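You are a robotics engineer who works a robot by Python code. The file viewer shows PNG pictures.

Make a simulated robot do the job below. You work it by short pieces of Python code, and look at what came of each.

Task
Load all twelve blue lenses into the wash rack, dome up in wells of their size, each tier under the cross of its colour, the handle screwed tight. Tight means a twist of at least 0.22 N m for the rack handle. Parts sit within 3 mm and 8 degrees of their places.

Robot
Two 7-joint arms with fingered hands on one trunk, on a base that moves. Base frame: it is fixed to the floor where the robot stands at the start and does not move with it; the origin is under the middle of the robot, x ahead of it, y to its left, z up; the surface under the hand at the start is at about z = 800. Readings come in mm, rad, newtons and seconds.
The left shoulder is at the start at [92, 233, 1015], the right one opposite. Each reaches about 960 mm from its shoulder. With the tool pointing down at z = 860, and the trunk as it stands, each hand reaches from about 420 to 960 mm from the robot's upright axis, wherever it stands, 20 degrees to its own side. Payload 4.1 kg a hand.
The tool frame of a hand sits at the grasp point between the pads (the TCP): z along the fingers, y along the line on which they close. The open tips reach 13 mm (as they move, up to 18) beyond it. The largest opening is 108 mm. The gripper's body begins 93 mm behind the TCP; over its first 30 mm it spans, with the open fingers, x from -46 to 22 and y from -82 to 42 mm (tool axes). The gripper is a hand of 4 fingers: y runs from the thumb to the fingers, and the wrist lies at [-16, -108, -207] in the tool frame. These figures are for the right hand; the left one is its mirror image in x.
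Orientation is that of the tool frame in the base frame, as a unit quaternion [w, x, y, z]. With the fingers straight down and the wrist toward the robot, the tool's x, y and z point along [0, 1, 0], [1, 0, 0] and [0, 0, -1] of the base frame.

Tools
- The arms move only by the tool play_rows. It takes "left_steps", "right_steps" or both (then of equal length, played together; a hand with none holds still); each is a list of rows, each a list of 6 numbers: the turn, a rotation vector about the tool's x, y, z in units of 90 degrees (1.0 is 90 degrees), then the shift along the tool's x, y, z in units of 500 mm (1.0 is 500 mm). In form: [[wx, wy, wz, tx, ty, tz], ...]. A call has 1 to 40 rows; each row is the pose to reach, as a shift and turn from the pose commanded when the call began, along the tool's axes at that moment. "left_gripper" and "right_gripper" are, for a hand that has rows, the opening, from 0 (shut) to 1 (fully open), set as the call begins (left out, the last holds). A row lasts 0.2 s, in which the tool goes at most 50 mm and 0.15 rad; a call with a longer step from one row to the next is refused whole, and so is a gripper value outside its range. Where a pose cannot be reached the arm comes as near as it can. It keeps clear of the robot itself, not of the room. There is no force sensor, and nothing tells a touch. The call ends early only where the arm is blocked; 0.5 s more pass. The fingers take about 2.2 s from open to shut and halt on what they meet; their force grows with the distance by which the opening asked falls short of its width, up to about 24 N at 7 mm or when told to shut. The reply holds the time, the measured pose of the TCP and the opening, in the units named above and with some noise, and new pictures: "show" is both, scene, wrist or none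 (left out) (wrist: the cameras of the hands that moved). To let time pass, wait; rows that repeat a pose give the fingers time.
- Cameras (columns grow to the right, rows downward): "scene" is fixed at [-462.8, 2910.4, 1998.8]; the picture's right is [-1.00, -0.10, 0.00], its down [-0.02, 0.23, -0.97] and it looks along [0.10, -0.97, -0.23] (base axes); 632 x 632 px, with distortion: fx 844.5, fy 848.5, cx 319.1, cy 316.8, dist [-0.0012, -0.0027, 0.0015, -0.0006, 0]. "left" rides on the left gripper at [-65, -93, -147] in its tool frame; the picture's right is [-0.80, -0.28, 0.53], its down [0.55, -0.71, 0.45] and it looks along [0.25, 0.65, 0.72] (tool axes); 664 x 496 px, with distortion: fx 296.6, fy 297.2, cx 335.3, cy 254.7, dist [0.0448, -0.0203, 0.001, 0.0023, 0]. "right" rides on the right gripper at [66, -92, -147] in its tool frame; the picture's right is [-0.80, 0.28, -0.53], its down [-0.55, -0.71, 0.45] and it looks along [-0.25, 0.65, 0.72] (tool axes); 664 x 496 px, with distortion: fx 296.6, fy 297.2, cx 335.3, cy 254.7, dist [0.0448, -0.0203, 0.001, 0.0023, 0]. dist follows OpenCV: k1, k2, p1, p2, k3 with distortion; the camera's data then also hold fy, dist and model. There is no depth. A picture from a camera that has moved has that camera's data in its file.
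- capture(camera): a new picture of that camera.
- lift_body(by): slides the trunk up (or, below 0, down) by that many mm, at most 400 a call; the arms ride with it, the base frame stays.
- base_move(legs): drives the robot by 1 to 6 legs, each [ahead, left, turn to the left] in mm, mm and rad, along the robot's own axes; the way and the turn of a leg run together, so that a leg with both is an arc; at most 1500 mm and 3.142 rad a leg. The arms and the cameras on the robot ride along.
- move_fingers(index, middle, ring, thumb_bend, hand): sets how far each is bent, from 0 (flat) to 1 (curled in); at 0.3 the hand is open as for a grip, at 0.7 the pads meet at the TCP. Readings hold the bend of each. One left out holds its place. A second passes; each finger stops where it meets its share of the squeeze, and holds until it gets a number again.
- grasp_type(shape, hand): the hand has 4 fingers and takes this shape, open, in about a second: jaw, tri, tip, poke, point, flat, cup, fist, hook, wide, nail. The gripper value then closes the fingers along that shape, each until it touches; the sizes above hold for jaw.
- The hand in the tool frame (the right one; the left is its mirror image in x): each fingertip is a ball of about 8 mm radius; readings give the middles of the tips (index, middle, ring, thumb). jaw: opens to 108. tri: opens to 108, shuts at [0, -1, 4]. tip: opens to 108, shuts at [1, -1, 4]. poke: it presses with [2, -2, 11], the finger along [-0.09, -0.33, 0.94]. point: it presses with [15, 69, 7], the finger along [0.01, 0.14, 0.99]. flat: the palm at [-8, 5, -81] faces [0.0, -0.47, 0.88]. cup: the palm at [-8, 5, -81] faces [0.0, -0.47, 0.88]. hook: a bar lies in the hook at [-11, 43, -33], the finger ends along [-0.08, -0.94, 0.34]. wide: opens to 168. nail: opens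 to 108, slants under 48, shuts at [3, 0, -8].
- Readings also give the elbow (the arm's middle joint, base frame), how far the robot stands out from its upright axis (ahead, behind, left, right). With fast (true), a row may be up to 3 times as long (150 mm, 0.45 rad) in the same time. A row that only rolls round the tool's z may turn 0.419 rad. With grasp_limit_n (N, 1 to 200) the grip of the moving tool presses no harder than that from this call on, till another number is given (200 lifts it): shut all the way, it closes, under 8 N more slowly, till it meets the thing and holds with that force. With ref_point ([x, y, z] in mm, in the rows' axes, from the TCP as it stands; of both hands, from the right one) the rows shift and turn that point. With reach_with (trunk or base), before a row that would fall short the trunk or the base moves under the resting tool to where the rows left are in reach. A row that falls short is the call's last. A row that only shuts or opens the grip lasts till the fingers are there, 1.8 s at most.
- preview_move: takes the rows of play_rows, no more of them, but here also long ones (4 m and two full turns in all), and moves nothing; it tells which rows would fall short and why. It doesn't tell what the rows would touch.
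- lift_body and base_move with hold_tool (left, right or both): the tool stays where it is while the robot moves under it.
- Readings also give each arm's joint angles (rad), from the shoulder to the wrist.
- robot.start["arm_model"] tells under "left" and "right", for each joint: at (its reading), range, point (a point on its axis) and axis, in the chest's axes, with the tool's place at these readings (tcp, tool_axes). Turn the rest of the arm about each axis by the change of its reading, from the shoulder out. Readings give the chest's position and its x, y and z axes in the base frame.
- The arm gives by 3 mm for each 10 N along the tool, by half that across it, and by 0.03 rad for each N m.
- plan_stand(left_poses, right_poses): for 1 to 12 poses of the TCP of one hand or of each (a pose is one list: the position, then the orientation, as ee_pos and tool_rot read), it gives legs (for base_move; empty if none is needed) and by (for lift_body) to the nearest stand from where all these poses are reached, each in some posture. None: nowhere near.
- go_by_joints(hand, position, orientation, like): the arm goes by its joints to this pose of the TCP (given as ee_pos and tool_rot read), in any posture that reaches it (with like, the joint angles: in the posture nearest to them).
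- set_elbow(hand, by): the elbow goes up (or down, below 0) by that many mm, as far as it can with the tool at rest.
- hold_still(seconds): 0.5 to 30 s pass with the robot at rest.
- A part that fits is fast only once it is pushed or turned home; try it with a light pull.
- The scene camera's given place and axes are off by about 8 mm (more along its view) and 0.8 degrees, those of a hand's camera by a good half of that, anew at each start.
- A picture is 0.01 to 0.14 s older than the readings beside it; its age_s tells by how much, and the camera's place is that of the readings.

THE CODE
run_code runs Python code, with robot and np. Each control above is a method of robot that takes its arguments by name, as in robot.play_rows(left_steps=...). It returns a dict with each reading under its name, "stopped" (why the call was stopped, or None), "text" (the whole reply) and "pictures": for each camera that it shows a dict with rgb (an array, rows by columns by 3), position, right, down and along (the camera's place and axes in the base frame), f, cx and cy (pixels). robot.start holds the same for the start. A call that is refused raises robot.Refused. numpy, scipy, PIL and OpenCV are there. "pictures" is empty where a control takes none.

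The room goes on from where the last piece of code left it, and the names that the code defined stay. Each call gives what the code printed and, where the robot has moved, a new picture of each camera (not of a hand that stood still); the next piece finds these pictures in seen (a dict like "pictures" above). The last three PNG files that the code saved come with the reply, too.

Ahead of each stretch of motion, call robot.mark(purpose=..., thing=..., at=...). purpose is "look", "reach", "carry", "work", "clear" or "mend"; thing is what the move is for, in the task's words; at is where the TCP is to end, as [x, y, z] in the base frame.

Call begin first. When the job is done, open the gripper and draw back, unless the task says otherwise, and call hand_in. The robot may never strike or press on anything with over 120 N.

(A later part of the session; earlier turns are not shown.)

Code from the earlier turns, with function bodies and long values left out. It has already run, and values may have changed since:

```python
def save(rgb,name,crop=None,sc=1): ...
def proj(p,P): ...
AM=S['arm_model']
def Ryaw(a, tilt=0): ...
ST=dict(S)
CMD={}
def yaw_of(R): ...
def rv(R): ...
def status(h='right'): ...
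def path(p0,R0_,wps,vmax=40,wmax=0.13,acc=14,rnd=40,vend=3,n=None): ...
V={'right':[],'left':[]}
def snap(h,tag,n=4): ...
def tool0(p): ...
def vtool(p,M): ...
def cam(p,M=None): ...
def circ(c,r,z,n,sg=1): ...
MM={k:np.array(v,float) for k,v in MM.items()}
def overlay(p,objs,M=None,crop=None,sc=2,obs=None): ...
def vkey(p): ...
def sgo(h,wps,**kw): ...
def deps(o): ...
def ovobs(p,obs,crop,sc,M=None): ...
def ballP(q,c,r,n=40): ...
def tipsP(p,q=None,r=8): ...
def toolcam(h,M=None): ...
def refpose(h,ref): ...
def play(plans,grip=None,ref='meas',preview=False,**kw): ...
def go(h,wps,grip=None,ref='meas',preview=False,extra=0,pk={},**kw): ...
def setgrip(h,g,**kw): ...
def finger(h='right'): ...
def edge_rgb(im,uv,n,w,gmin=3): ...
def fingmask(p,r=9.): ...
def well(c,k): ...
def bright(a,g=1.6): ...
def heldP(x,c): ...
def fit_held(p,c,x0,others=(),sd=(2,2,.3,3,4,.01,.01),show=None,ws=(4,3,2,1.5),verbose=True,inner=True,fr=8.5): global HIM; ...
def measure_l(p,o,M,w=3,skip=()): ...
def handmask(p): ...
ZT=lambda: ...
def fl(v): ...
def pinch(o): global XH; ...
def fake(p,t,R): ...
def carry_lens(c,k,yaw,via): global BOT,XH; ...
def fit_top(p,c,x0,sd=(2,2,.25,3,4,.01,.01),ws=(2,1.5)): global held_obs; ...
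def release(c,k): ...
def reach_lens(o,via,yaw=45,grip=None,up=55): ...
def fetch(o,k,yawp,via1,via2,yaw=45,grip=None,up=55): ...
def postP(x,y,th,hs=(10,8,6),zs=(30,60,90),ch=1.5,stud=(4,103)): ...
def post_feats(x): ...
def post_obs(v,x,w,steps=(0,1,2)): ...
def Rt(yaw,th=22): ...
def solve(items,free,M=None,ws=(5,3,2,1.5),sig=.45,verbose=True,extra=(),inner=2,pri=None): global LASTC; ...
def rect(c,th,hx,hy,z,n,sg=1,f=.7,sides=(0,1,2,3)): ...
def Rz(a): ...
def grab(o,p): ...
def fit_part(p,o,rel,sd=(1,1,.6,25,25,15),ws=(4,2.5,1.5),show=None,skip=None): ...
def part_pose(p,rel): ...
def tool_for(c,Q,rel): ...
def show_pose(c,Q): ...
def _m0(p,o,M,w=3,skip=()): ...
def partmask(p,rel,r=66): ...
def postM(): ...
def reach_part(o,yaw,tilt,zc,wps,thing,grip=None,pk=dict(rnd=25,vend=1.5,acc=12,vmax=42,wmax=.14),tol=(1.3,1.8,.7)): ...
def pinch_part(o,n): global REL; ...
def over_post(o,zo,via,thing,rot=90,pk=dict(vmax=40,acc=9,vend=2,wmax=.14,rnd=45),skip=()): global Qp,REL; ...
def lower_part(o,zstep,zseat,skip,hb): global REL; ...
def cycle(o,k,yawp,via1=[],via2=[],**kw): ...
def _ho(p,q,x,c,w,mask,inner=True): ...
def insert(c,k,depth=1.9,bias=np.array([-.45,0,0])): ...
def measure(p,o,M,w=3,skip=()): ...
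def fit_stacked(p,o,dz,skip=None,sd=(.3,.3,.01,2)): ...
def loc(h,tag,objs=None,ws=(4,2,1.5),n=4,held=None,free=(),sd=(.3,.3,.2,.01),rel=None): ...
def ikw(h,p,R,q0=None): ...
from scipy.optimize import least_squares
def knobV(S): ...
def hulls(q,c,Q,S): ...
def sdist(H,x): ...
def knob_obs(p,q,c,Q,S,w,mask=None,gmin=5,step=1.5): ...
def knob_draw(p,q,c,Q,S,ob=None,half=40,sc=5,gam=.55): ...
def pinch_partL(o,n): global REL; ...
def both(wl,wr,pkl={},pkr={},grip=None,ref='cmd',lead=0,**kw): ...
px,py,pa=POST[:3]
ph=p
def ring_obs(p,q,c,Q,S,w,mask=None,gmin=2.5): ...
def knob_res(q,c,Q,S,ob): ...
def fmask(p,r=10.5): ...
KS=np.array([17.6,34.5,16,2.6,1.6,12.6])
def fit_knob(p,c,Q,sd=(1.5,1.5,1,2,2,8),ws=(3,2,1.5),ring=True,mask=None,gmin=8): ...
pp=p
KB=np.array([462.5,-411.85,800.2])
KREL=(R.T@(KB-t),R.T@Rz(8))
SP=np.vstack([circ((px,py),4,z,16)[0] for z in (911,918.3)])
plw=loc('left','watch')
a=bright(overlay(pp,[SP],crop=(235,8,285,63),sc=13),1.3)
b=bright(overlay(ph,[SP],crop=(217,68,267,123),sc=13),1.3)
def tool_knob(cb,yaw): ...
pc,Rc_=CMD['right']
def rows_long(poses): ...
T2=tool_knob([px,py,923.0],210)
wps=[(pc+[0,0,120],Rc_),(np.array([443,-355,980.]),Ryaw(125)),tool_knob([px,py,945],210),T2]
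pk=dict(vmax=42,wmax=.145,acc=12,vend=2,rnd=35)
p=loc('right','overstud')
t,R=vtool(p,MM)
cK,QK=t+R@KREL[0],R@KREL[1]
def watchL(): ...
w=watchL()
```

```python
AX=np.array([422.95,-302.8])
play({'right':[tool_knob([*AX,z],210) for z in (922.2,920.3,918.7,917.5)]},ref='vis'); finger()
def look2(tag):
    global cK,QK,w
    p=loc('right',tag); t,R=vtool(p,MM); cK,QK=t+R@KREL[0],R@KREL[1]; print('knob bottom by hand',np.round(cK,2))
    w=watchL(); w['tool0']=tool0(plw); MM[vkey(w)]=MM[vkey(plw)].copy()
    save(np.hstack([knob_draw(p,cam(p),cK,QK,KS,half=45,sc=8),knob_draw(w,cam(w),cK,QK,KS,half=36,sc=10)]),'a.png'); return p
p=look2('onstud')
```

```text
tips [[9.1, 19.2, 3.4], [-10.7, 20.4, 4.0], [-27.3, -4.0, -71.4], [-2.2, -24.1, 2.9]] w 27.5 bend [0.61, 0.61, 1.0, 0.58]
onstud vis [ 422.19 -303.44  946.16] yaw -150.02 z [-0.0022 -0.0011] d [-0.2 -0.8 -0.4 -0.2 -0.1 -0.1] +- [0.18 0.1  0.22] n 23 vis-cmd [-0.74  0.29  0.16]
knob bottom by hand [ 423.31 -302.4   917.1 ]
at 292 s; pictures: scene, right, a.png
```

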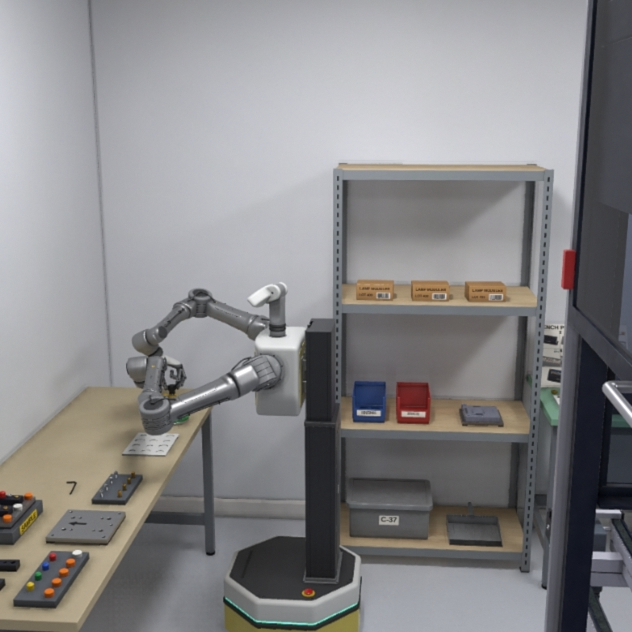

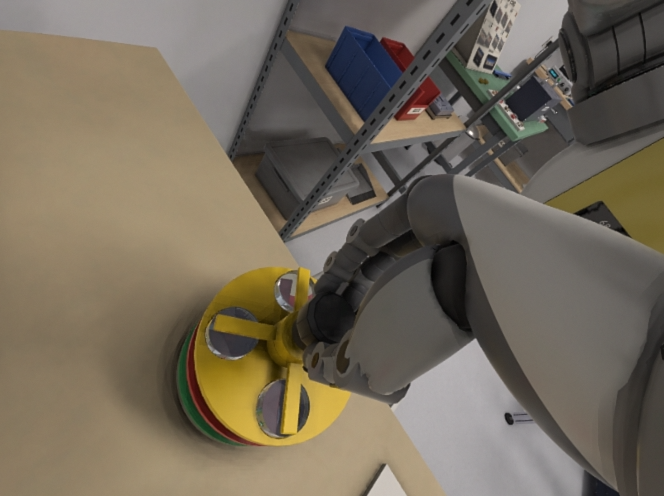

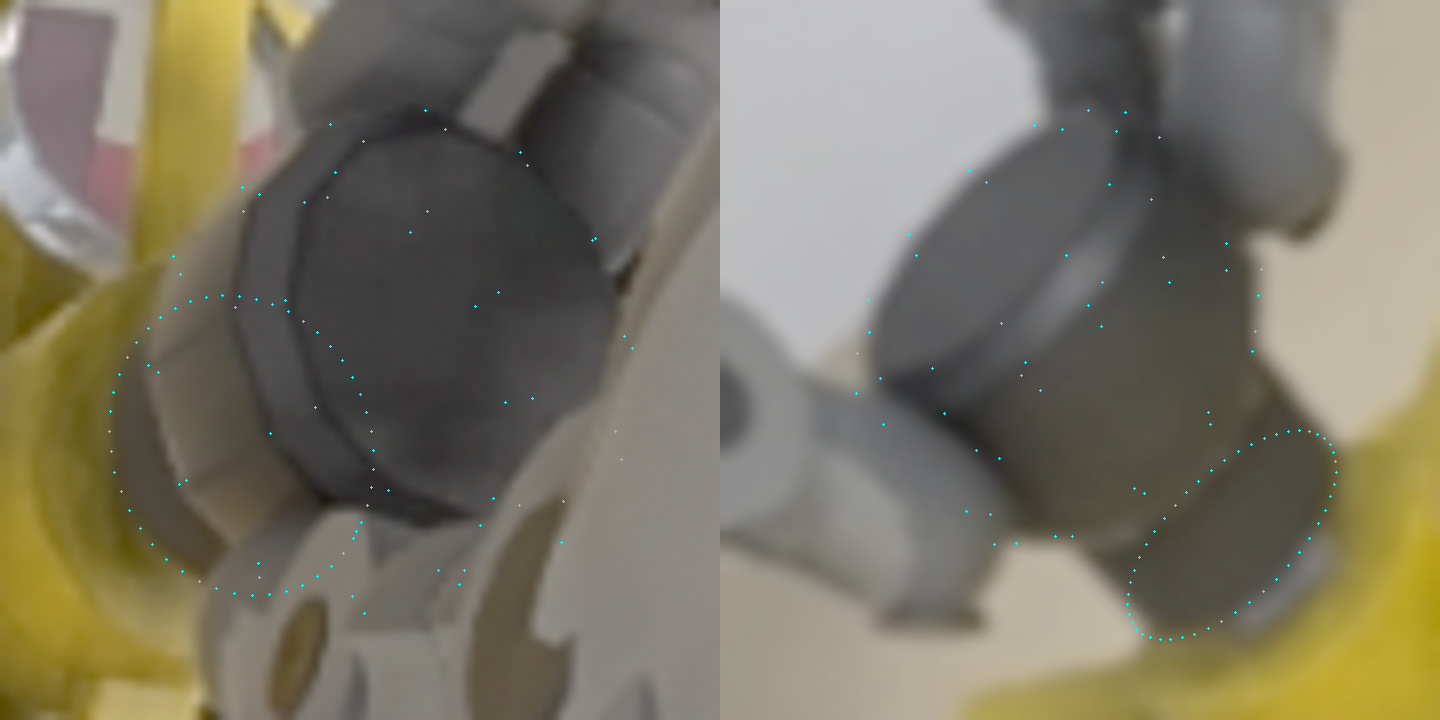

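```python
robot.mark(purpose='work',thing='rack handle: start it on the thread',at=fl(CMD['right'][0]-[0,0,2.2]))
pc,Rc_=CMD['right']
play({'right':[(pc+[-.15,-.15,-1.1],Rc_),(pc+[-.3,-.3,-2.2],Rc_)]},ref='cmd'); finger()
p=look2('press')
```

```text
tips [[9.3, 20.4, 4.0], [-10.7, 20.4, 4.0], [-27.3, -4.0, -71.4], [-0.8, -23.6, 2.8]] w 27.6 bend [0.61, 0.61, 1.0, 0.58]
press vis [ 421.96 -303.23  945.  ] yaw -150.00 z [-0.0019 -0.0017] d [-0.  -0.8 -0.6 -0.1 -0.1 -0.2] +- [0.18 0.1  0.22] n 23 vis-cmd [-0.68  0.8   1.19]
knob bottom by hand [ 423.08 -302.21  915.93]
at 293 s; pictures: scene, a.png
```

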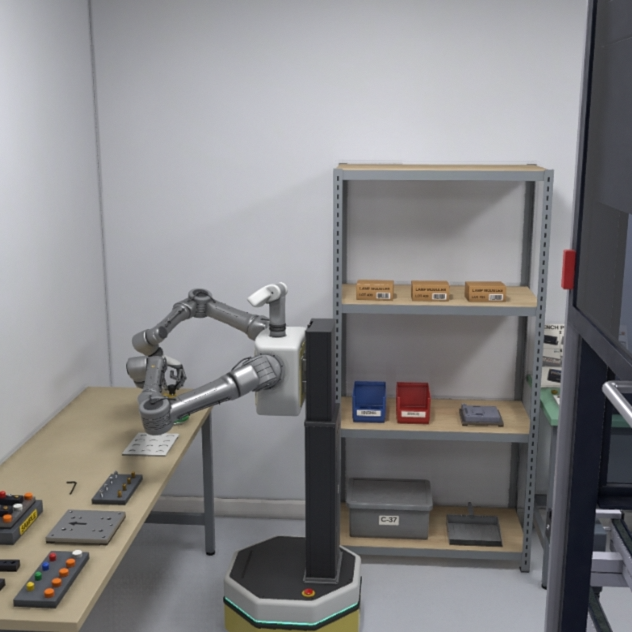

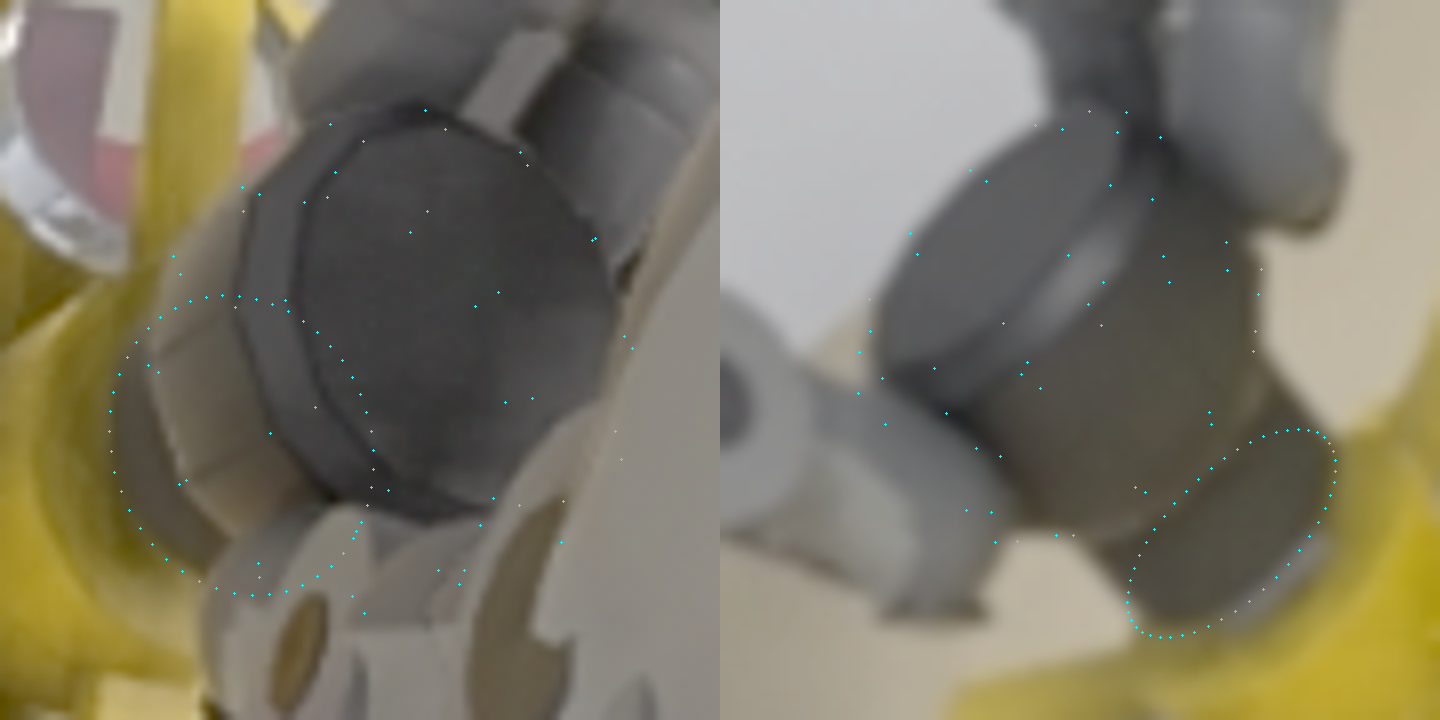

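```python
def ease(n,k=.35):
    u=np.linspace(0,1,400); v=np.minimum(1,np.minimum(u,1-u)/k*1+.25); s=np.r_[0,np.cumsum(v[1:]+v[:-1])]; s/=s[-1]; return np.interp(np.arange(1,n+1)/n,u,s)
def axc(yaw): return np.array([np.interp(yaw,[90,210],[423.0,423.6]),np.interp(yaw,[90,210],[-302.8,-303.1])])
def roll_poses(y0,y1,z0,z1,a,n,k=.2):
    out=[]
    for s in ease(n,k):
        yw=y0+(y1-y0)*s; R=Ryaw(yw); out.append((np.r_[axc(yw),z0+(z1-z0)*s]-R@[a[0],a[1],0],R))
    return out
AH=np.array([-.34,-1.3]); z=CMD['right'][0][2]
poses=roll_poses(210,60,z,z-.5,AH,22); print(max(np.linalg.norm(rv(a[1]@b[1].T)) for a,b in zip(poses[1:],poses[:-1])))
robot.mark(purpose='work',thing='rack handle: screw it on',at=fl(poses[-1][0]))
t=play({'right':poses},None,'cmd',True); assert t.startswith('every'),t
play({'right':poses},ref='cmd'); status(); finger(); print(ST['right_elbow'])
p=look2('turn1')
```

```text
0.13408479848143884
right t 297.5 pos [ 422.6 -301.6  945.3] yaw 60.2 z-axis [ 0.003  0.005 -1.   ] meas-cmd [-0.8 -0.1  2. ] [ 0.005 -0.003  0.004] grip 26.7 q [ 2.44  0.92 -2.59  2.34  2.42  0.08 -0.33]
tips [[8.9, 18.7, 5.2], [-8.5, 19.9, 5.0], [-27.3, -4.0, -71.4], [-1.8, -23.8, 3.0]] w 26.7 bend [0.61, 0.61, 1.0, 0.58]
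[218.5, -517.4, 1433.4]
turn1 vis [ 423.42 -301.45  944.6 ] yaw 60.23 z [0.0033 0.0034] d [ 0.2  0.5 -0.3  0.1  0.1 -0.2] +- [0.17 0.1  0.19] n 57 vis-cmd [0.06 0.06 1.29]
knob bottom by hand [ 423.04 -302.87  915.53]
at 298 s; pictures: scene, right, a.png
```

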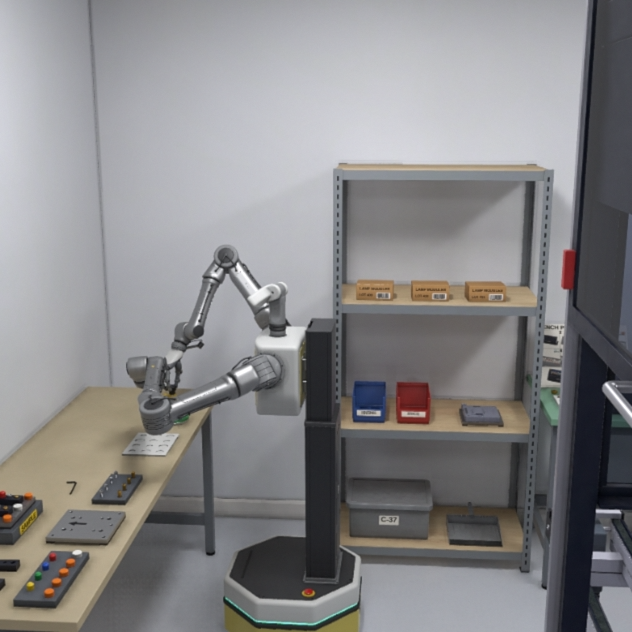

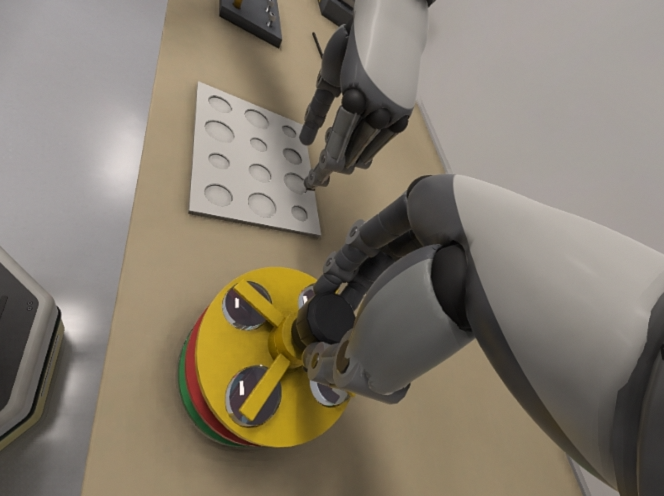

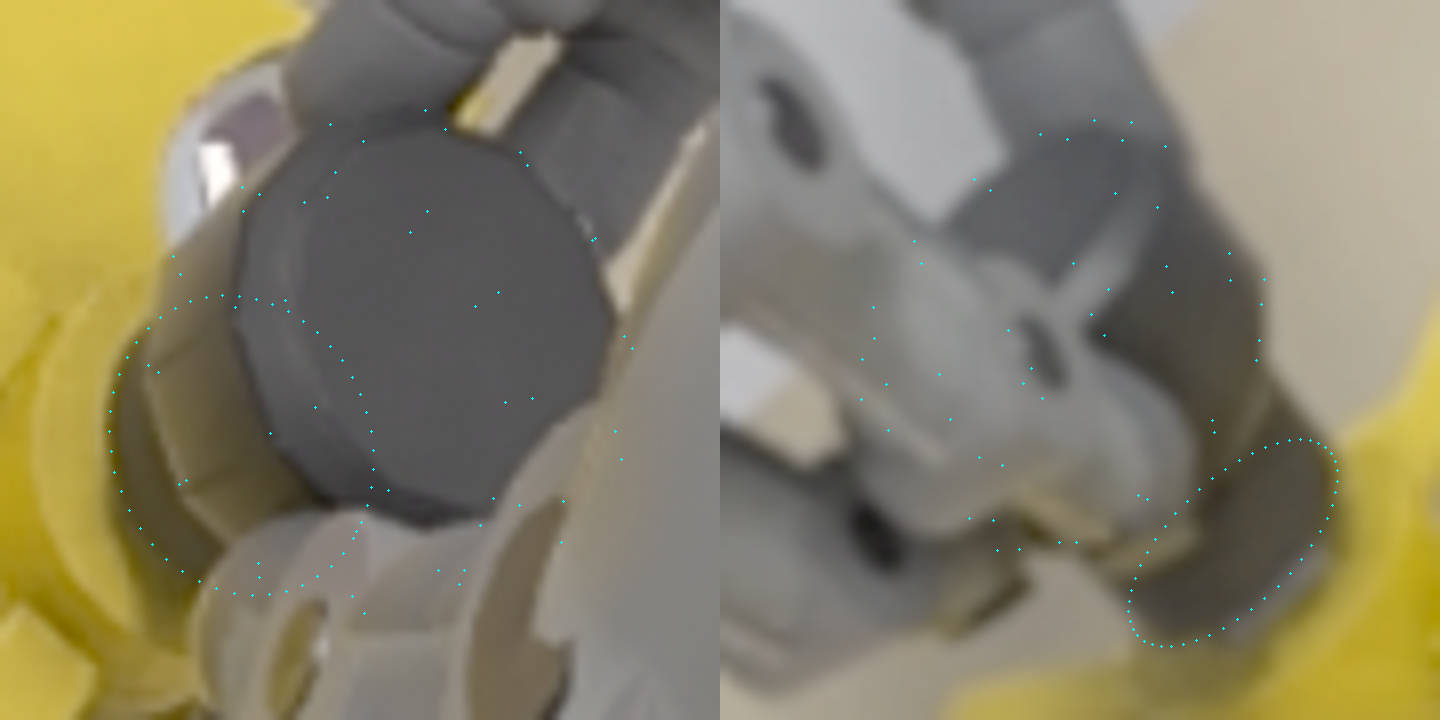

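```python
z=CMD['right'][0][2]
for hi,lo in ((210,60),(195,60),(180,60),(210,90),(225,75)):
    ys=list(np.linspace(60,hi,9)[1:])+list(np.linspace(hi,lo,11)[1:])+list(np.linspace(lo,hi,9)[1:])+list(np.linspace(hi,lo,11)[1:])
    poses=[(np.r_[axc(a),z]-Ryaw(a)@[AH[0],AH[1],0],Ryaw(a)) for a in ys]
    try: print(hi,lo,play({'right':poses},None,'cmd',True)[:300].split('\n')[0])
    except Exception as e: print(hi,lo,e)
print(AM['right']['RG'].T)
q0=np.array(ST['right_joint angles'])
for yaw in range(60,226,15):
    q0,e,m,pts=ikw('right',[px,py,945.],Ryaw(yaw),q0); print('post',yaw,np.round(q0,2),round(e,4),round(m,2),np.round(pts[3]))
```

```text
210 60 every row is in reach
195 60 every row is in reach
180 60 every row is in reach
210 90 every row is in reach
225 75 every row is in reach
[[-1.15192 -0.40143 -2.56563  0.03491 -2.86234 -2.00713 -3.00197]
 [ 2.96706  2.56563  2.56563  2.51327  2.86234  2.00713  3.00197]]
post 60 [ 2.43  0.92 -2.57  2.33  2.42  0.07 -0.33] 0.0315 0.0 [ 224. -517. 1433.]
post 75 [ 1.49  1.33 -1.42  2.32  1.71 -0.72 -0.06] 0.0002 0.19 [ 223. -692. 1218.]
post 90 [ 1.25  1.24 -1.07  2.21  1.91 -0.99 -0.42] 0.0001 0.3 [ 239. -690. 1159.]
post 105 [ 1.13  1.12 -0.86  2.1   2.   -1.24 -0.67] 0.0 0.41 [ 259. -674. 1113.]
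post 120 [ 1.16  1.05 -0.86  2.01  2.1  -1.4  -0.92] 0.0004 0.51 [ 278. -654. 1108.]
post 135 [ 1.26  1.02 -0.97  1.92  2.21 -1.5  -1.18] 0.0001 0.51 [ 297. -635. 1130.]
post 150 [ 1.39  0.98 -1.12  1.85  2.29 -1.57 -1.44] 0.0002 0.43 [ 313. -612. 1160.]
post 165 [ 1.52  0.94 -1.29  1.81  2.35 -1.64 -1.69] 0.0002 0.37 [ 327. -586. 1193.]
post 180 [ 1.64  0.89 -1.44  1.79  2.37 -1.69 -1.94] 0.0003 0.32 [ 336. -558. 1223.]
post 195 [ 1.73  0.84 -1.55  1.8   2.36 -1.72 -2.17] 0.0003 0.29 [ 342. -533. 1247.]
post 210 [ 1.8   0.8  -1.63  1.84  2.3  -1.75 -2.38] 0.0003 0.26 [ 344. -512. 1266.]
post 225 [ 1.85  0.77 -1.67  1.9   2.22 -1.76 -2.56] 0.0004 0.24 [ 344. -499. 1278.]
at 298 s; pictures: scene
```

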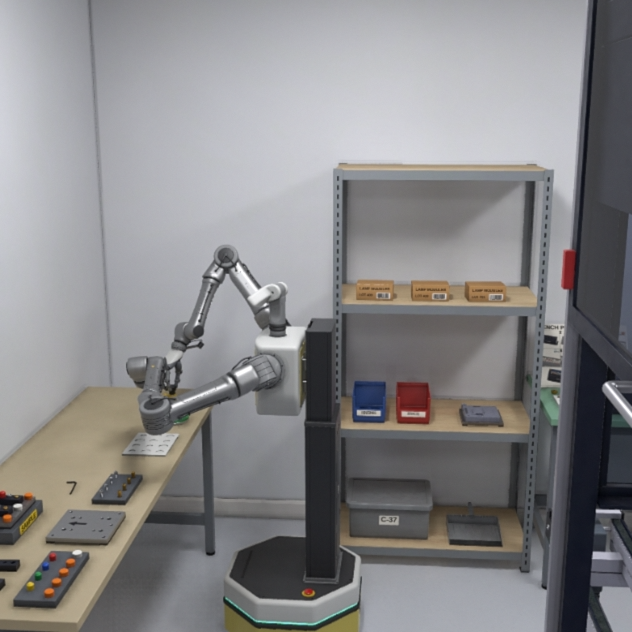

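```python
AH=np.array([-.3,-.6])
def stroke(y0,y1,z1,n,grip=None,lim=None,k=.2):
    pc,Rc_=CMD['right']; poses=roll_poses(y0,y1,pc[2],z1,AH,n,k)
    # blend from the present command to the nominal line
    d0=pc-(np.r_[axc(y0),pc[2]]-Ryaw(y0)@[AH[0],AH[1],0]); poses=[(P+d0*(1-s),R) for (P,R),s in zip(poses,ease(n,k))]
    if grip is not None: poses=[(pc,Rc_)]+poses
    t=play({'right':poses},None,'cmd',True); assert t.startswith('every'),t
    kw={} if lim is None else dict(grasp_limit_n=lim)
    r=play({'right':poses},None if grip is None else {'right':grip},ref='cmd',**kw); return r
z=CMD['right'][0][2]
robot.mark(purpose='work',thing='rack handle: wind back for the next turn',at=fl(np.r_[AX,z]))
try: r=stroke(60,210,z+.8,11,grip=.47)
except robot.Refused as e: print('REFUSED',e)
status(); finger(); print(ST['right_elbow'])
p=look2('back1')
```

```text
right t 301.5 pos [ 424.  -303.2  945.5] yaw -150.2 z-axis [-0.005  0.003 -1.   ] meas-cmd [0.8 0.5 1.4] [ 0.003  0.005 -0.003] grip 50.7 q [ 1.78  0.81 -1.58  1.85  2.3  -1.77 -2.35]
tips [[10.3, 33.4, 5.1], [-8.6, 32.5, 4.3], [-27.3, -6.9, -59.9], [-3.3, -33.8, 2.8]] w 50.7 bend [0.51, 0.51, 0.95, 0.51]
[341.1, -519.1, 1257.8]
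back1 vis [ 423.23 -303.39  944.93] yaw -150.23 z [-0.0046  0.0032] d [-0.9 -0.6 -0.3 -0.1  0.1 -0. ] +- [0.19 0.11 0.23] n 22 vis-cmd [-0.    0.27  0.82]
knob bottom by hand [ 424.28 -302.23  915.87]
at 301 s; pictures: scene, right, a.png
```

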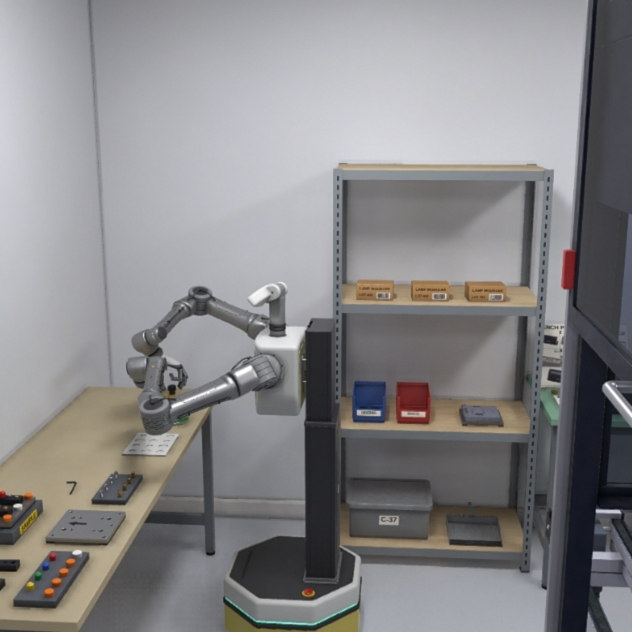

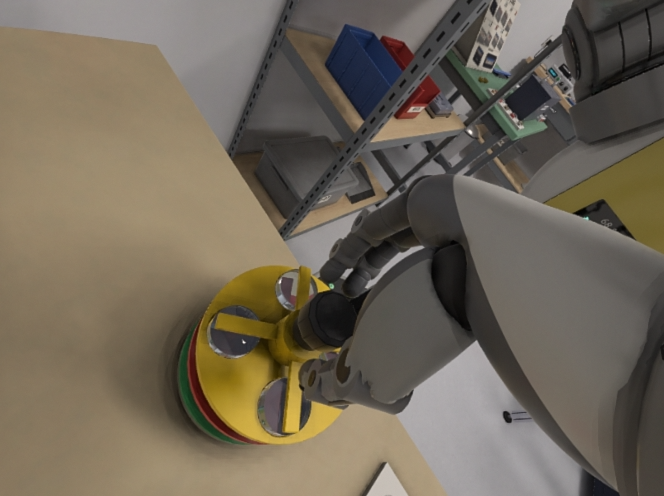

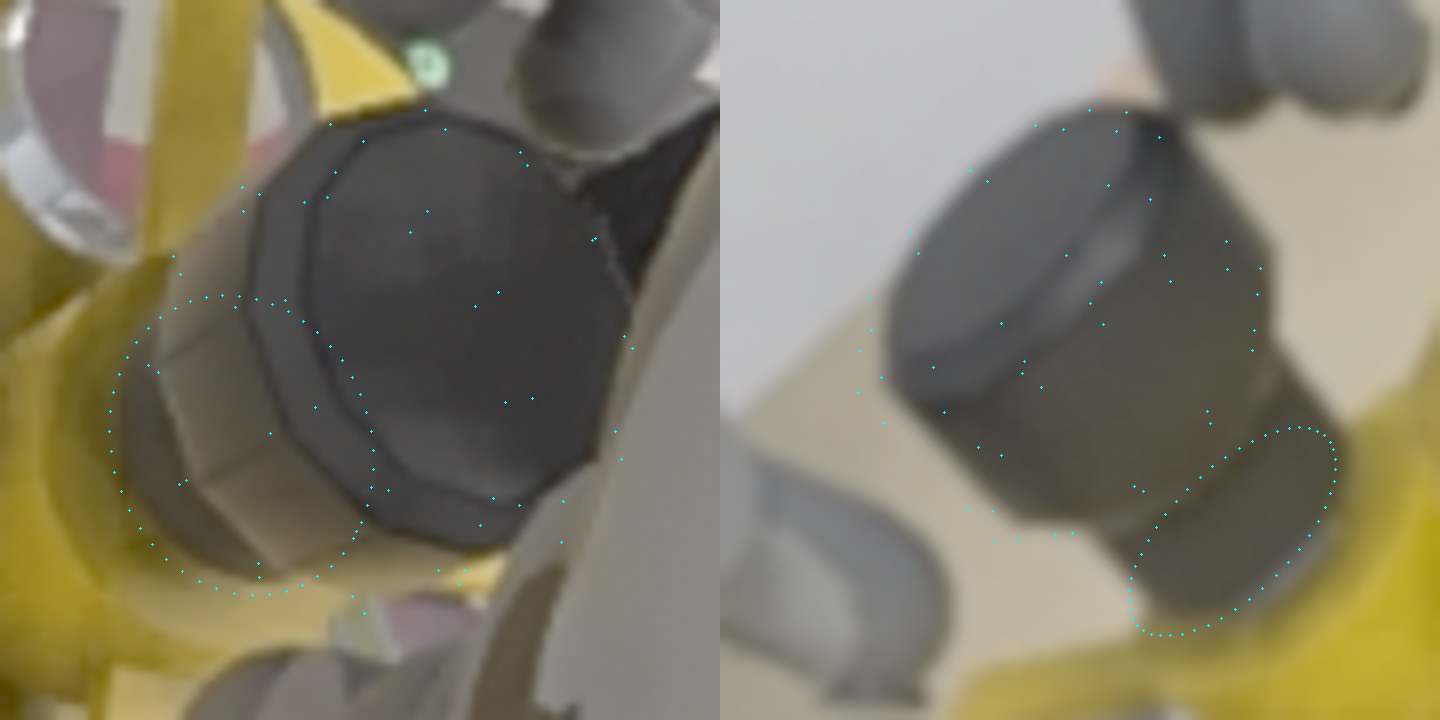

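```python
import io,contextlib
HIST=[]
def quiet(f,*a,**k):
    with contextlib.redirect_stdout(io.StringIO()): return f(*a,**k)
def rack_pose(w):
    M=MM; M['cros_y']=np.r_[M['cros_y'][:3],97.9]; mu=M['cros_y'].copy()
    solve([(w,'cros_y',('sq',))],['cros_y'],ws=(4,2,1.5),verbose=0,pri={'cros_y':(mu,(1,1,3,.05))}); return M['cros_y'].copy(),LASTC[1]
def knobL(w,z0,mask=None):
    q=cam(w); x=np.array([AX[0],z0,KS[0],KS[5]]); S=KS.copy()
    for ww in (2.5,1.5,1.5):
        pose=lambda x:(np.array([x[0],AX[1],x[1]]),Rz(8),np.r_[x[2],KS[1:5],x[3]])
        ob=knob_obs(w,q,*pose(x),ww,mask=mask,gmin=10,step=.8)
        s=least_squares(lambda x:np.r_[knob_res(q,*pose(x),ob),(x[2]-17.3)*5,(x[3]-12.5)*5],x,loss='soft_l1',f_scale=.3); x=s.x
    return x,s.fun.std(),len(ob),knob_draw(w,q,*pose(x),ob,half=36,sc=8)
def gauge(tag,z0,w=None):
    w=w or watchL(); w['tool0']=tool0(plw); MM[vkey(w)]=MM[vkey(plw)].copy()
    x,r,n,im=knobL(w,z0); rp,m=rack_pose(w)
    print(tag,'knob x %.2f z %.2f R %.2f rms %.2f n %d'%(x[0],x[1],x[2],r,n),'| cross',np.round(rp,2),m); HIST.append((tag,x,rp,w)); return x[1],im
ws_=[v for v in V['left'] if v['tag'].startswith('watch')]; print([v['tag'] for v in ws_])
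ims=[]
for v,z0 in zip(ws_[1:],(923.5,917.1,916.3,915.5,915.5)):
    zz,im=gauge(v['tag'],z0,v); ims.append(im)
save(np.hstack([ims[2],ims[4]]),'a.png')
save(bright(ovobs(v,solve([(v,'cros_y',('sq',))],[],ws=(1.5,),verbose=0,inner=0) if False else [(v,'cros_y',measure(v,'cros_y',MM,1.5,('sq',)))],(260,95,410,260),6),1.2),'b.png')
```

```text
['watch_16', 'watch_17', 'watch_18', 'watch_19', 'watch_20', 'watch_21']
watch_17 knob x 421.10 z 923.42 R 17.26 rms 0.27 n 125 | cross [ 422.8  -301.79    3.     97.9 ] 31
watch_18 knob x 422.86 z 916.73 R 17.26 rms 0.26 n 122 | cross [ 423.02 -301.83    2.84   97.9 ] 24
watch_19 knob x 422.36 z 915.85 R 17.30 rms 0.23 n 128 | cross [ 422.99 -301.79    2.75   97.9 ] 24
watch_20 knob x 422.43 z 915.45 R 17.34 rms 0.28 n 101 | cross [ 422.95 -302.24    2.87   97.9 ] 26
watch_21 knob x 422.23 z 915.56 R 17.21 rms 0.20 n 170 | cross [ 422.97 -302.07    2.69   97.9 ] 24
at 301 s; pictures: a.png, b.png
```

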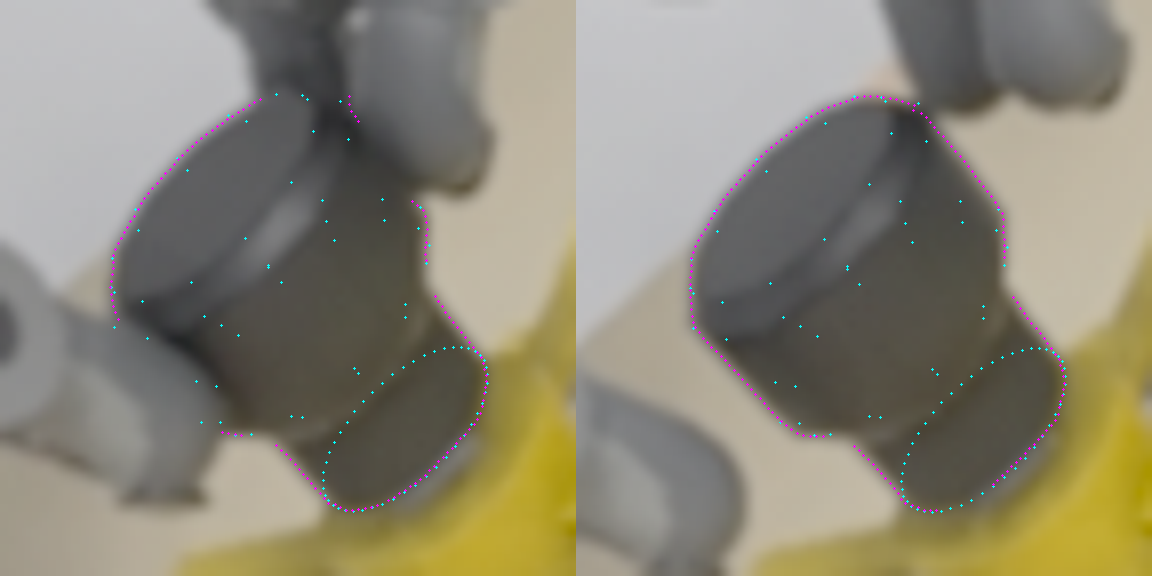

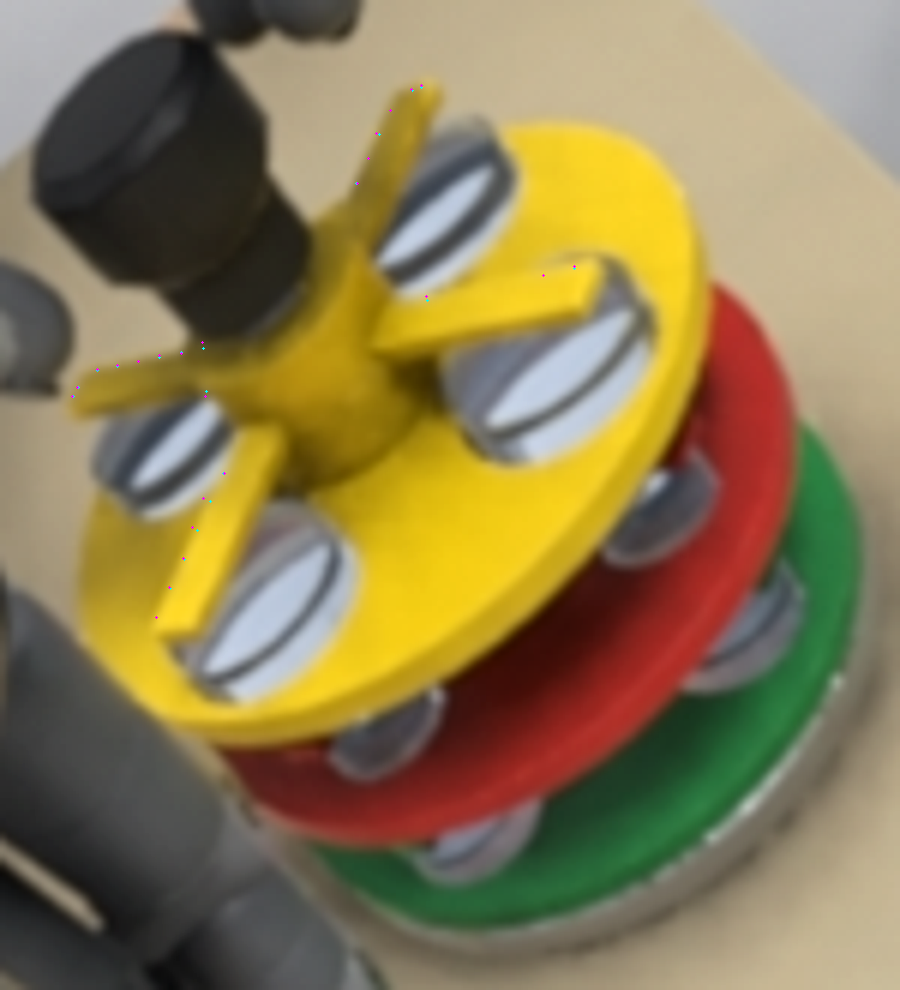

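```python
ZK=915.56; AH=np.array([-.3,-.3])
def turn_cycle(feed=.52,lim=9,n=14):
    global ZK
    z=CMD['right'][0][2]
    robot.mark(purpose='work',thing='rack handle: screw it on',at=fl(np.r_[AX,z-feed]))
    stroke(210,60,z-feed,n,grip=0,lim=lim); finger()
    p=loc('right','turned'); t,R=vtool(p,MM); im0=knob_draw(p,cam(p),t+R@KREL[0],R@KREL[1],KS,half=36,sc=8)
    yw=yaw_of(R); rp,m=rack_pose(p); print('cross (right cam)',np.round(rp,2),m,'elbow',ST['right_elbow'])
    if abs(yw-60)>.7 or abs(rp[2]-3.3)>2.5: save(im0,'a.png'); print('CHECK'); return False
    robot.mark(purpose='work',thing='rack handle: wind back for the next turn',at=fl(np.r_[AX,z-feed]))
    stroke(60,210,z-feed,10,grip=.47)
    p=loc('right','back'); t,R=vtool(p,MM); z1,im=gauge('gauge',ZK-feed); print('sank %.2f'%(ZK-z1),'in hand %.2f'%(t[2]-z1)); ZK=z1
    save(np.hstack([im0,im]),'a.png'); return True
turn_cycle()
```

```text
tips [[10.0, 19.5, 4.8], [-10.0, 21.8, 3.6], [-27.0, -5.1, -70.9], [-1.6, -23.8, 2.6]] w 28.8 bend [0.6, 0.59, 1.0, 0.57]
turned vis [ 422.96 -302.28  944.69] yaw 59.97 z [ 0.0054 -0.0003] d [-0.4  0.2 -0.5  0.5 -0.1 -0.4] +- [0.17 0.1  0.19] n 58 vis-cmd [0.07 0.11 1.1 ]
cross (right cam) [ 423.44 -302.89    3.12   97.9 ] 13 elbow [219.8, -516.7, 1437.0]
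back vis [ 423.14 -303.43  943.58] yaw -150.11 z [-0.0046 -0.0014] d [-0.6 -0.7 -0.4 -0.1  0.  -0.1] +- [0.19 0.11 0.23] n 22 vis-cmd [-0.35  0.08 -0.01]
gauge knob x 422.15 z 915.06 R 17.26 rms 0.20 n 161 | cross [ 422.99 -302.25    2.7    97.9 ] 23
sank 0.50 in hand 28.52
at 310 s; pictures: scene, a.png
```

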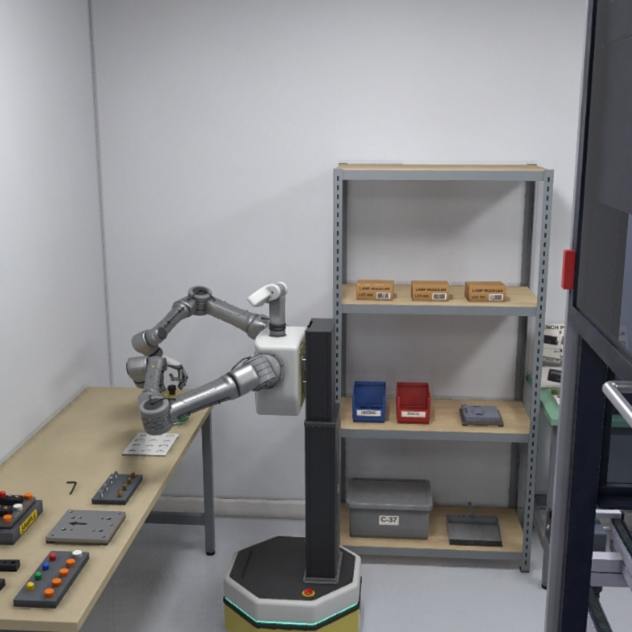

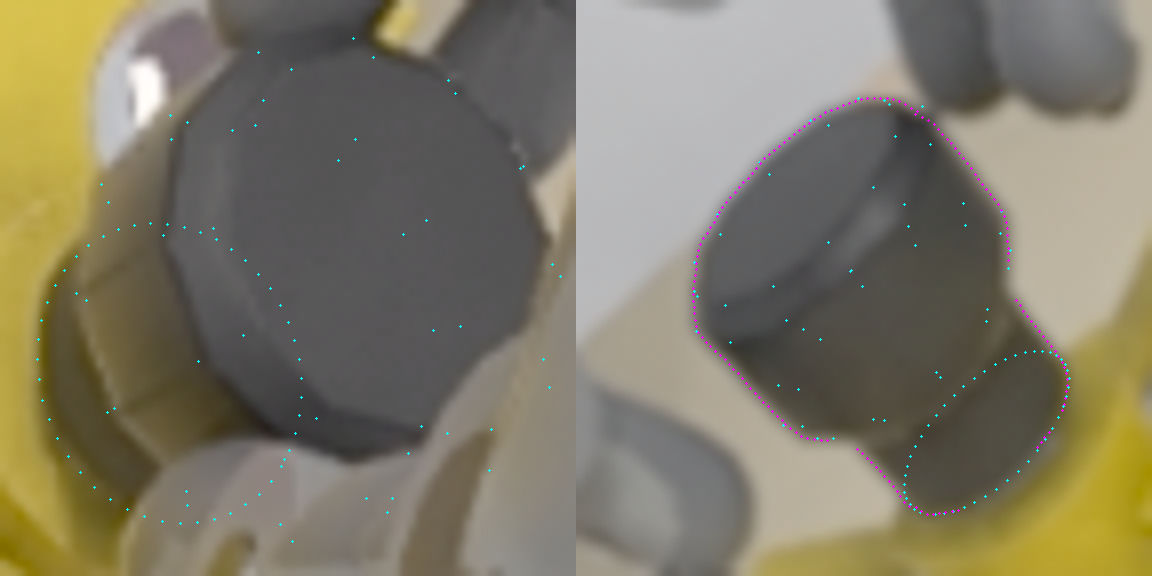

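```python
for i in range(5):
    z0=ZK
    if not turn_cycle(): break
    if not .3<z0-ZK<.8: print('odd feed'); break
```

```text
tips [[9.5, 21.3, 3.7], [-10.3, 20.9, 4.2], [-28.5, -5.0, -71.0], [-1.7, -24.4, 2.4]] w 28.8 bend [0.6, 0.6, 1.0, 0.59]
turned vis [ 423.42 -302.53  943.79] yaw 59.77 z [-0.     0.003] d [-0.1 -0.8  0.1  0.5  0.  -0.3] +- [0.17 0.1  0.19] n 58 vis-cmd [ 0.53 -0.14  0.72]
cross (right cam) [ 423.28 -302.96    3.07   97.9 ] 13 elbow [220.8, -516.2, 1436.2]
back vis [ 422.93 -303.47  943.93] yaw -150.08 z [-0.0006 -0.0011] d [-0.5 -0.4 -0.1  0.3  0.1 -0.1] +- [0.18 0.1  0.23] n 23 vis-cmd [-0.56  0.04  0.86]
gauge knob x 422.26 z 914.45 R 17.26 rms 0.16 n 173 | cross [ 423.16 -302.07    2.7    97.9 ] 24
sank 0.61 in hand 29.48
tips [[10.3, 20.6, 4.7], [-10.1, 20.6, 4.2], [-27.2, -3.5, -71.7], [-1.3, -24.4, 2.7]] w 29.5 bend [0.6, 0.6, 1.0, 0.58]
turned vis [ 423.29 -302.29  942.79] yaw 59.68 z [0.0005 0.0041] d [-0.  -0.4 -0.  -0.9 -0.2 -0.2] +- [0.17 0.09 0.19] n 59 vis-cmd [0.4  0.1  0.24]
cross (right cam) [ 423.24 -302.86    3.2    97.9 ] 12 elbow [222.2, -513.5, 1434.7]
back vis [ 423.59 -303.9   943.7 ] yaw -149.80 z [-0.0026  0.0015] d [-1.3 -0.4 -0.2  0.2  0.3  0. ] +- [0.19 0.11 0.23] n 22 vis-cmd [ 0.1  -0.39  1.16]
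gauge knob x 422.32 z 913.83 R 17.28 rms 0.16 n 163 | cross [ 423.08 -301.98    2.83   97.9 ] 23
sank 0.63 in hand 29.87
tips [[10.4, 22.0, 3.3], [-9.9, 22.2, 4.3], [-26.9, -5.0, -71.3], [-1.4, -22.7, 3.0]] w 30.5 bend [0.6, 0.59, 1.0, 0.59]
turned vis [ 422.15 -303.18  942.44] yaw 59.77 z [0.0048 0.0025] d [ 0.6 -0.3 -0.1  0.4 -0.1 -0.1] +- [0.19 0.11 0.19] n 58 vis-cmd [-0.74 -0.78  0.41]
cross (right cam) [ 423.16 -303.03    2.99   97.9 ] 13 elbow [225.7, -516.7, 1436.3]
back vis [ 421.77 -303.34  942.7 ] yaw -149.83 z [-0.0028  0.003 ] d [-0.4 -0.8  0.   0.1  0.1 -0. ] +- [0.18 0.1  0.23] n 22 vis-cmd [-1.72  0.17  0.67]
gauge knob x 422.39 z 913.42 R 17.27 rms 0.12 n 177 | cross [ 423.02 -301.97    2.71   97.9 ] 24
sank 0.41 in hand 29.28
tips [[10.1, 20.8, 3.9], [-10.1, 21.2, 3.5], [-27.2, -5.0, -71.1], [-1.4, -24.5, 2.8]] w 28.0 bend [0.6, 0.6, 1.0, 0.58]
turned vis [ 422.86 -302.51  941.93] yaw 60.00 z [0.0031 0.0003] d [ 0.9  0.3 -0.   0.3 -0.4 -0.7] +- [0.17 0.1  0.19] n 59 vis-cmd [-0.03 -0.12  0.43]
cross (right cam) [ 423.18 -303.19    2.98   97.9 ] 14 elbow [220.4, -514.3, 1437.5]
back vis [ 423.26 -304.53  941.89] yaw -149.72 z [-0.0023  0.0018] d [-1.2 -1.2 -0.5 -0.2  0.  -0.3] +- [0.21 0.11 0.23] n 22 vis-cmd [-0.23 -1.02  0.39]
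gauge knob x 422.38 z 912.90 R 17.27 rms 0.11 n 177 | cross [ 423.   -301.93    2.76   97.89] 24
sank 0.52 in hand 28.99
tips [[9.7, 21.1, 4.8], [-8.7, 22.1, 5.2], [-27.4, -4.0, -71.0], [-2.6, -23.9, 2.8]] w 28.0 bend [0.6, 0.59, 1.0, 0.58]
turned vis [ 422.75 -301.9   941.65] yaw 59.98 z [-0.0001  0.0034] d [ 0.1 -0.1 -0.1  1.  -0.2 -0.4] +- [0.17 0.1  0.19] n 59 vis-cmd [-0.14  0.49  0.67]
cross (right cam) [ 423.4  -302.74    3.21   97.9 ] 13 elbow [224.9, -513.3, 1434.5]
back vis [ 423.25 -302.9   941.14] yaw -149.86 z [-0.0016 -0.0034] d [-0.7 -0.6  0.1 -0.1  0.1 -0.1] +- [0.2  0.11 0.23] n 20 vis-cmd [-0.24  0.61  0.15]
gauge knob x 422.40 z 912.43 R 17.16 rms 0.17 n 174 | cross [ 422.9  -301.86    2.83   97.9 ] 23
sank 0.47 in hand 28.71
at 351 s; pictures: scene, a.png
```

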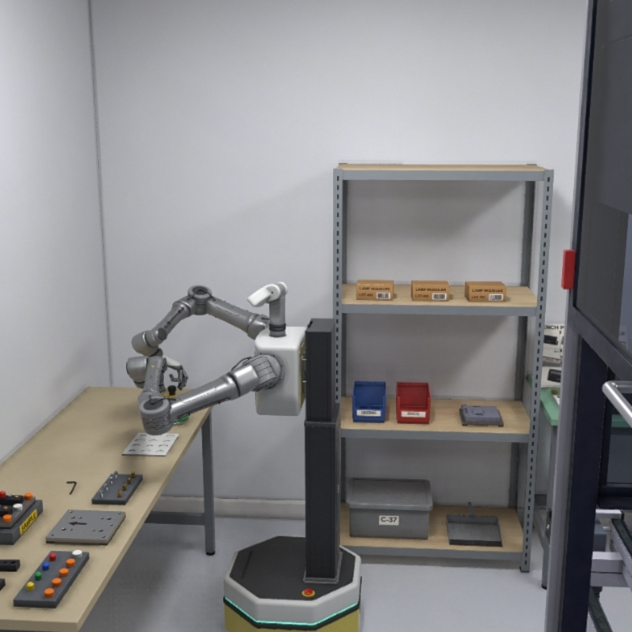

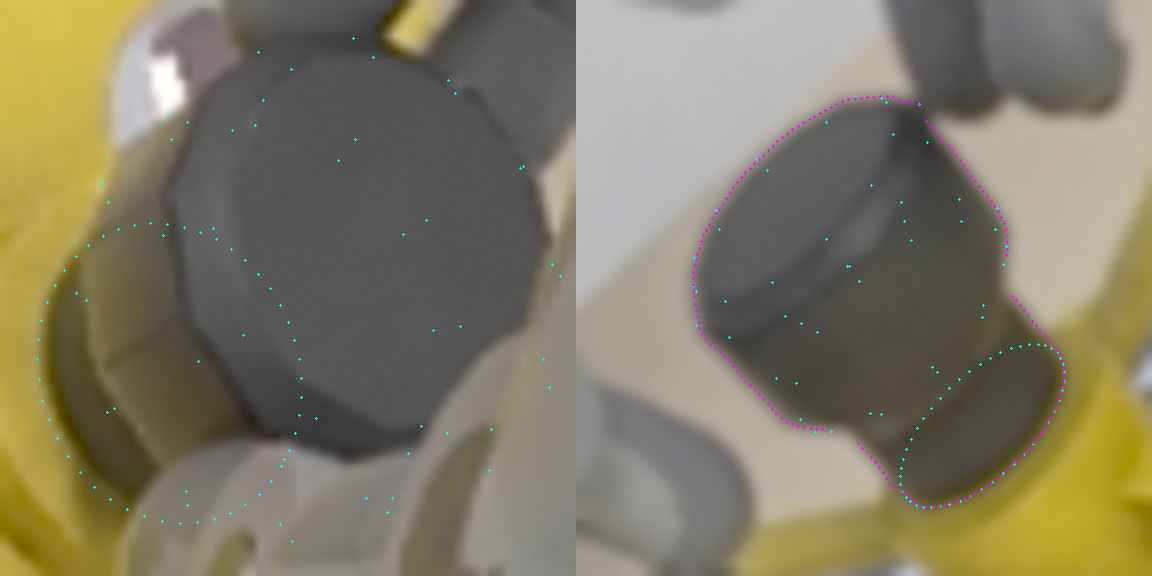

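```python
import time
turn_cycle()
from scipy.ndimage import gaussian_filter,map_coordinates
from scipy.optimize import minimize
def phase(p,zk,ph0=None,draw=False):
    """turn of the knob's 12-gon (base frame, mod 30) from its dark edge lines"""
    q=cam(p); g=(p['rgb'].astype(np.float32).mean(2)/255)**.5*255; sg=.8
    gxx=gaussian_filter(g,sg,order=(0,2)); gyy=gaussian_filter(g,sg,order=(2,0)); gxy=gaussian_filter(g,sg,order=(1,1))
    m=fmask(p,9.5); cam_a=np.degrees(np.arctan2(*(q['position'][:2]-AX)[::-1]))
    def segs(x):
        Q=Rz(x[2]); c=np.array([x[0],x[1],zk]); H=knobV(KS)[0]@Q.T+c; A=[];B=[];Wt=[]
        for i in range(12):
            av=(x[2]+30*i-cam_a+180)%360-180; ae=(av+15+180)%360-180
            if abs(av)<75: A.append(H[12+i]);B.append(H[24+i]);Wt.append(2*min(1,(75-abs(av))/15))
            if abs(ae)<95: A.append(H[12+i]);B.append(H[12+(i+1)%12]);Wt.append(min(1,(95-abs(ae))/15)); A.append(H[i]);B.append(H[(i+1)%12]);Wt.append(.5*min(1,(95-abs(ae))/15))
        return proj(q,np.array(A)),proj(q,np.array(B)),np.array(Wt)
    s=np.linspace(.1,.9,9)[None,:,None]
    def score(x):
        A,B,Wt=segs(x); d=B-A; d/=np.linalg.norm(d,axis=1,keepdims=True); nx,ny=d[:,1:2],-d[:,0:1]; U=A[:,None]+(B-A)[:,None]*s; xy=[U[...,1],U[...,0]]
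        f=lambda im:map_coordinates(im,xy,order=1)
        r=np.tanh((f(gxx)*nx*nx+2*f(gxy)*nx*ny+f(gyy)*ny*ny)/3)*(1-f(m.astype(np.float32)))
        return -(r.mean(1)*Wt).sum()
    res=[]
    for a in np.arange(0,30,5.):
        x0=np.array([AX[0],AX[1],a]); r=minimize(lambda x:score(x)+.1*np.sum((x[:2]-AX)**2),x0,method='Nelder-Mead',options=dict(initial_simplex=x0+np.vstack([np.zeros(3),np.diag([.6,.6,3])]),xatol=.02,fatol=.002)); res.append((r.fun,r.x))
    f,x=min(res,key=lambda a:a[0]); x[2]%=30
    im=knob_draw(p,q,np.array([x[0],x[1],zk]),Rz(x[2]),KS,half=36,sc=8) if draw else None
    return x,f,im
vb=[v for v in V['right'] if v['tag'].split('_')[0] in('back','turned','back1','turn1')]; zs=[915.5,915.5]+[z for h_ in HIST[5:] for z in (h_[1][1],)*2]; ims=[]
for v,zk in zip(vb,zs):
    x,f,im=phase(v,zk+.2,draw=True); ims.append(im); print(v['tag'],round(zk,2),np.round(x,2),round(f,2))
save(np.hstack(ims[-2:]),'b.png')
```

```text
tips [[9.7, 21.7, 4.1], [-8.6, 22.3, 4.4], [-27.9, -5.1, -70.2], [-1.7, -23.8, 3.0]] w 29.9 bend [0.6, 0.6, 1.0, 0.58]
turned vis [ 422.84 -302.3   940.69] yaw 59.84 z [0.0053 0.006 ] d [-0.1  0.2 -0.1  1.1 -0.1 -0.6] +- [0.18 0.1  0.19] n 57 vis-cmd [-0.05  0.09  0.22]
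cross (right cam) [ 423.43 -302.64    3.35   97.9 ] 12 elbow [223.4, -516.0, 1435.6]
back vis [ 422.81 -303.95  940.7 ] yaw -149.72 z [-0.0047 -0.0018] d [-0.5 -1.3 -0.5 -0.2  0.  -0.1] +- [0.2  0.1  0.23] n 21 vis-cmd [-0.68 -0.44  0.23]
gauge knob x 422.39 z 912.04 R 17.14 rms 0.18 n 176 | cross [ 423.06 -301.99    2.74   97.9 ] 23
sank 0.39 in hand 28.66
turn1_122 915.5 [ 422.21 -302.87   29.54] -7.02
back1_123 915.5 [ 422.81 -302.88    0.43] -11.76
turned_124 915.06 [ 422.4  -302.82    0.01] -7.44
back_125 915.06 [ 422.97 -302.92    1.4 ] -11.72
turned_126 914.45 [ 422.42 -302.71    5.13] -8.04
back_127 914.45 [ 422.78 -302.7     5.11] -11.77
turned_128 913.83 [ 422.62 -303.13    3.97] -7.9
back_129 913.83 [ 422.92 -302.68    4.86] -11.93
turned_130 913.42 [ 422.22 -302.89   10.28] -6.23
back_131 913.42 [ 422.9  -302.41   10.49] -13.05
turned_132 912.9 [ 422.2  -302.91   10.95] -7.54
back_133 912.9 [ 423.21 -302.6     9.54] -12.79
turned_134 912.43 [ 422.51 -302.93   17.02] -6.98
back_135 912.43 [ 422.99 -302.76   17.48] -12.46
turned_136 912.04 [ 422.53 -302.95   16.97] -7.04
back_137 912.04 [ 423.08 -302.59   17.27] -12.29
at 360 s; pictures: scene, a.png, b.png
```

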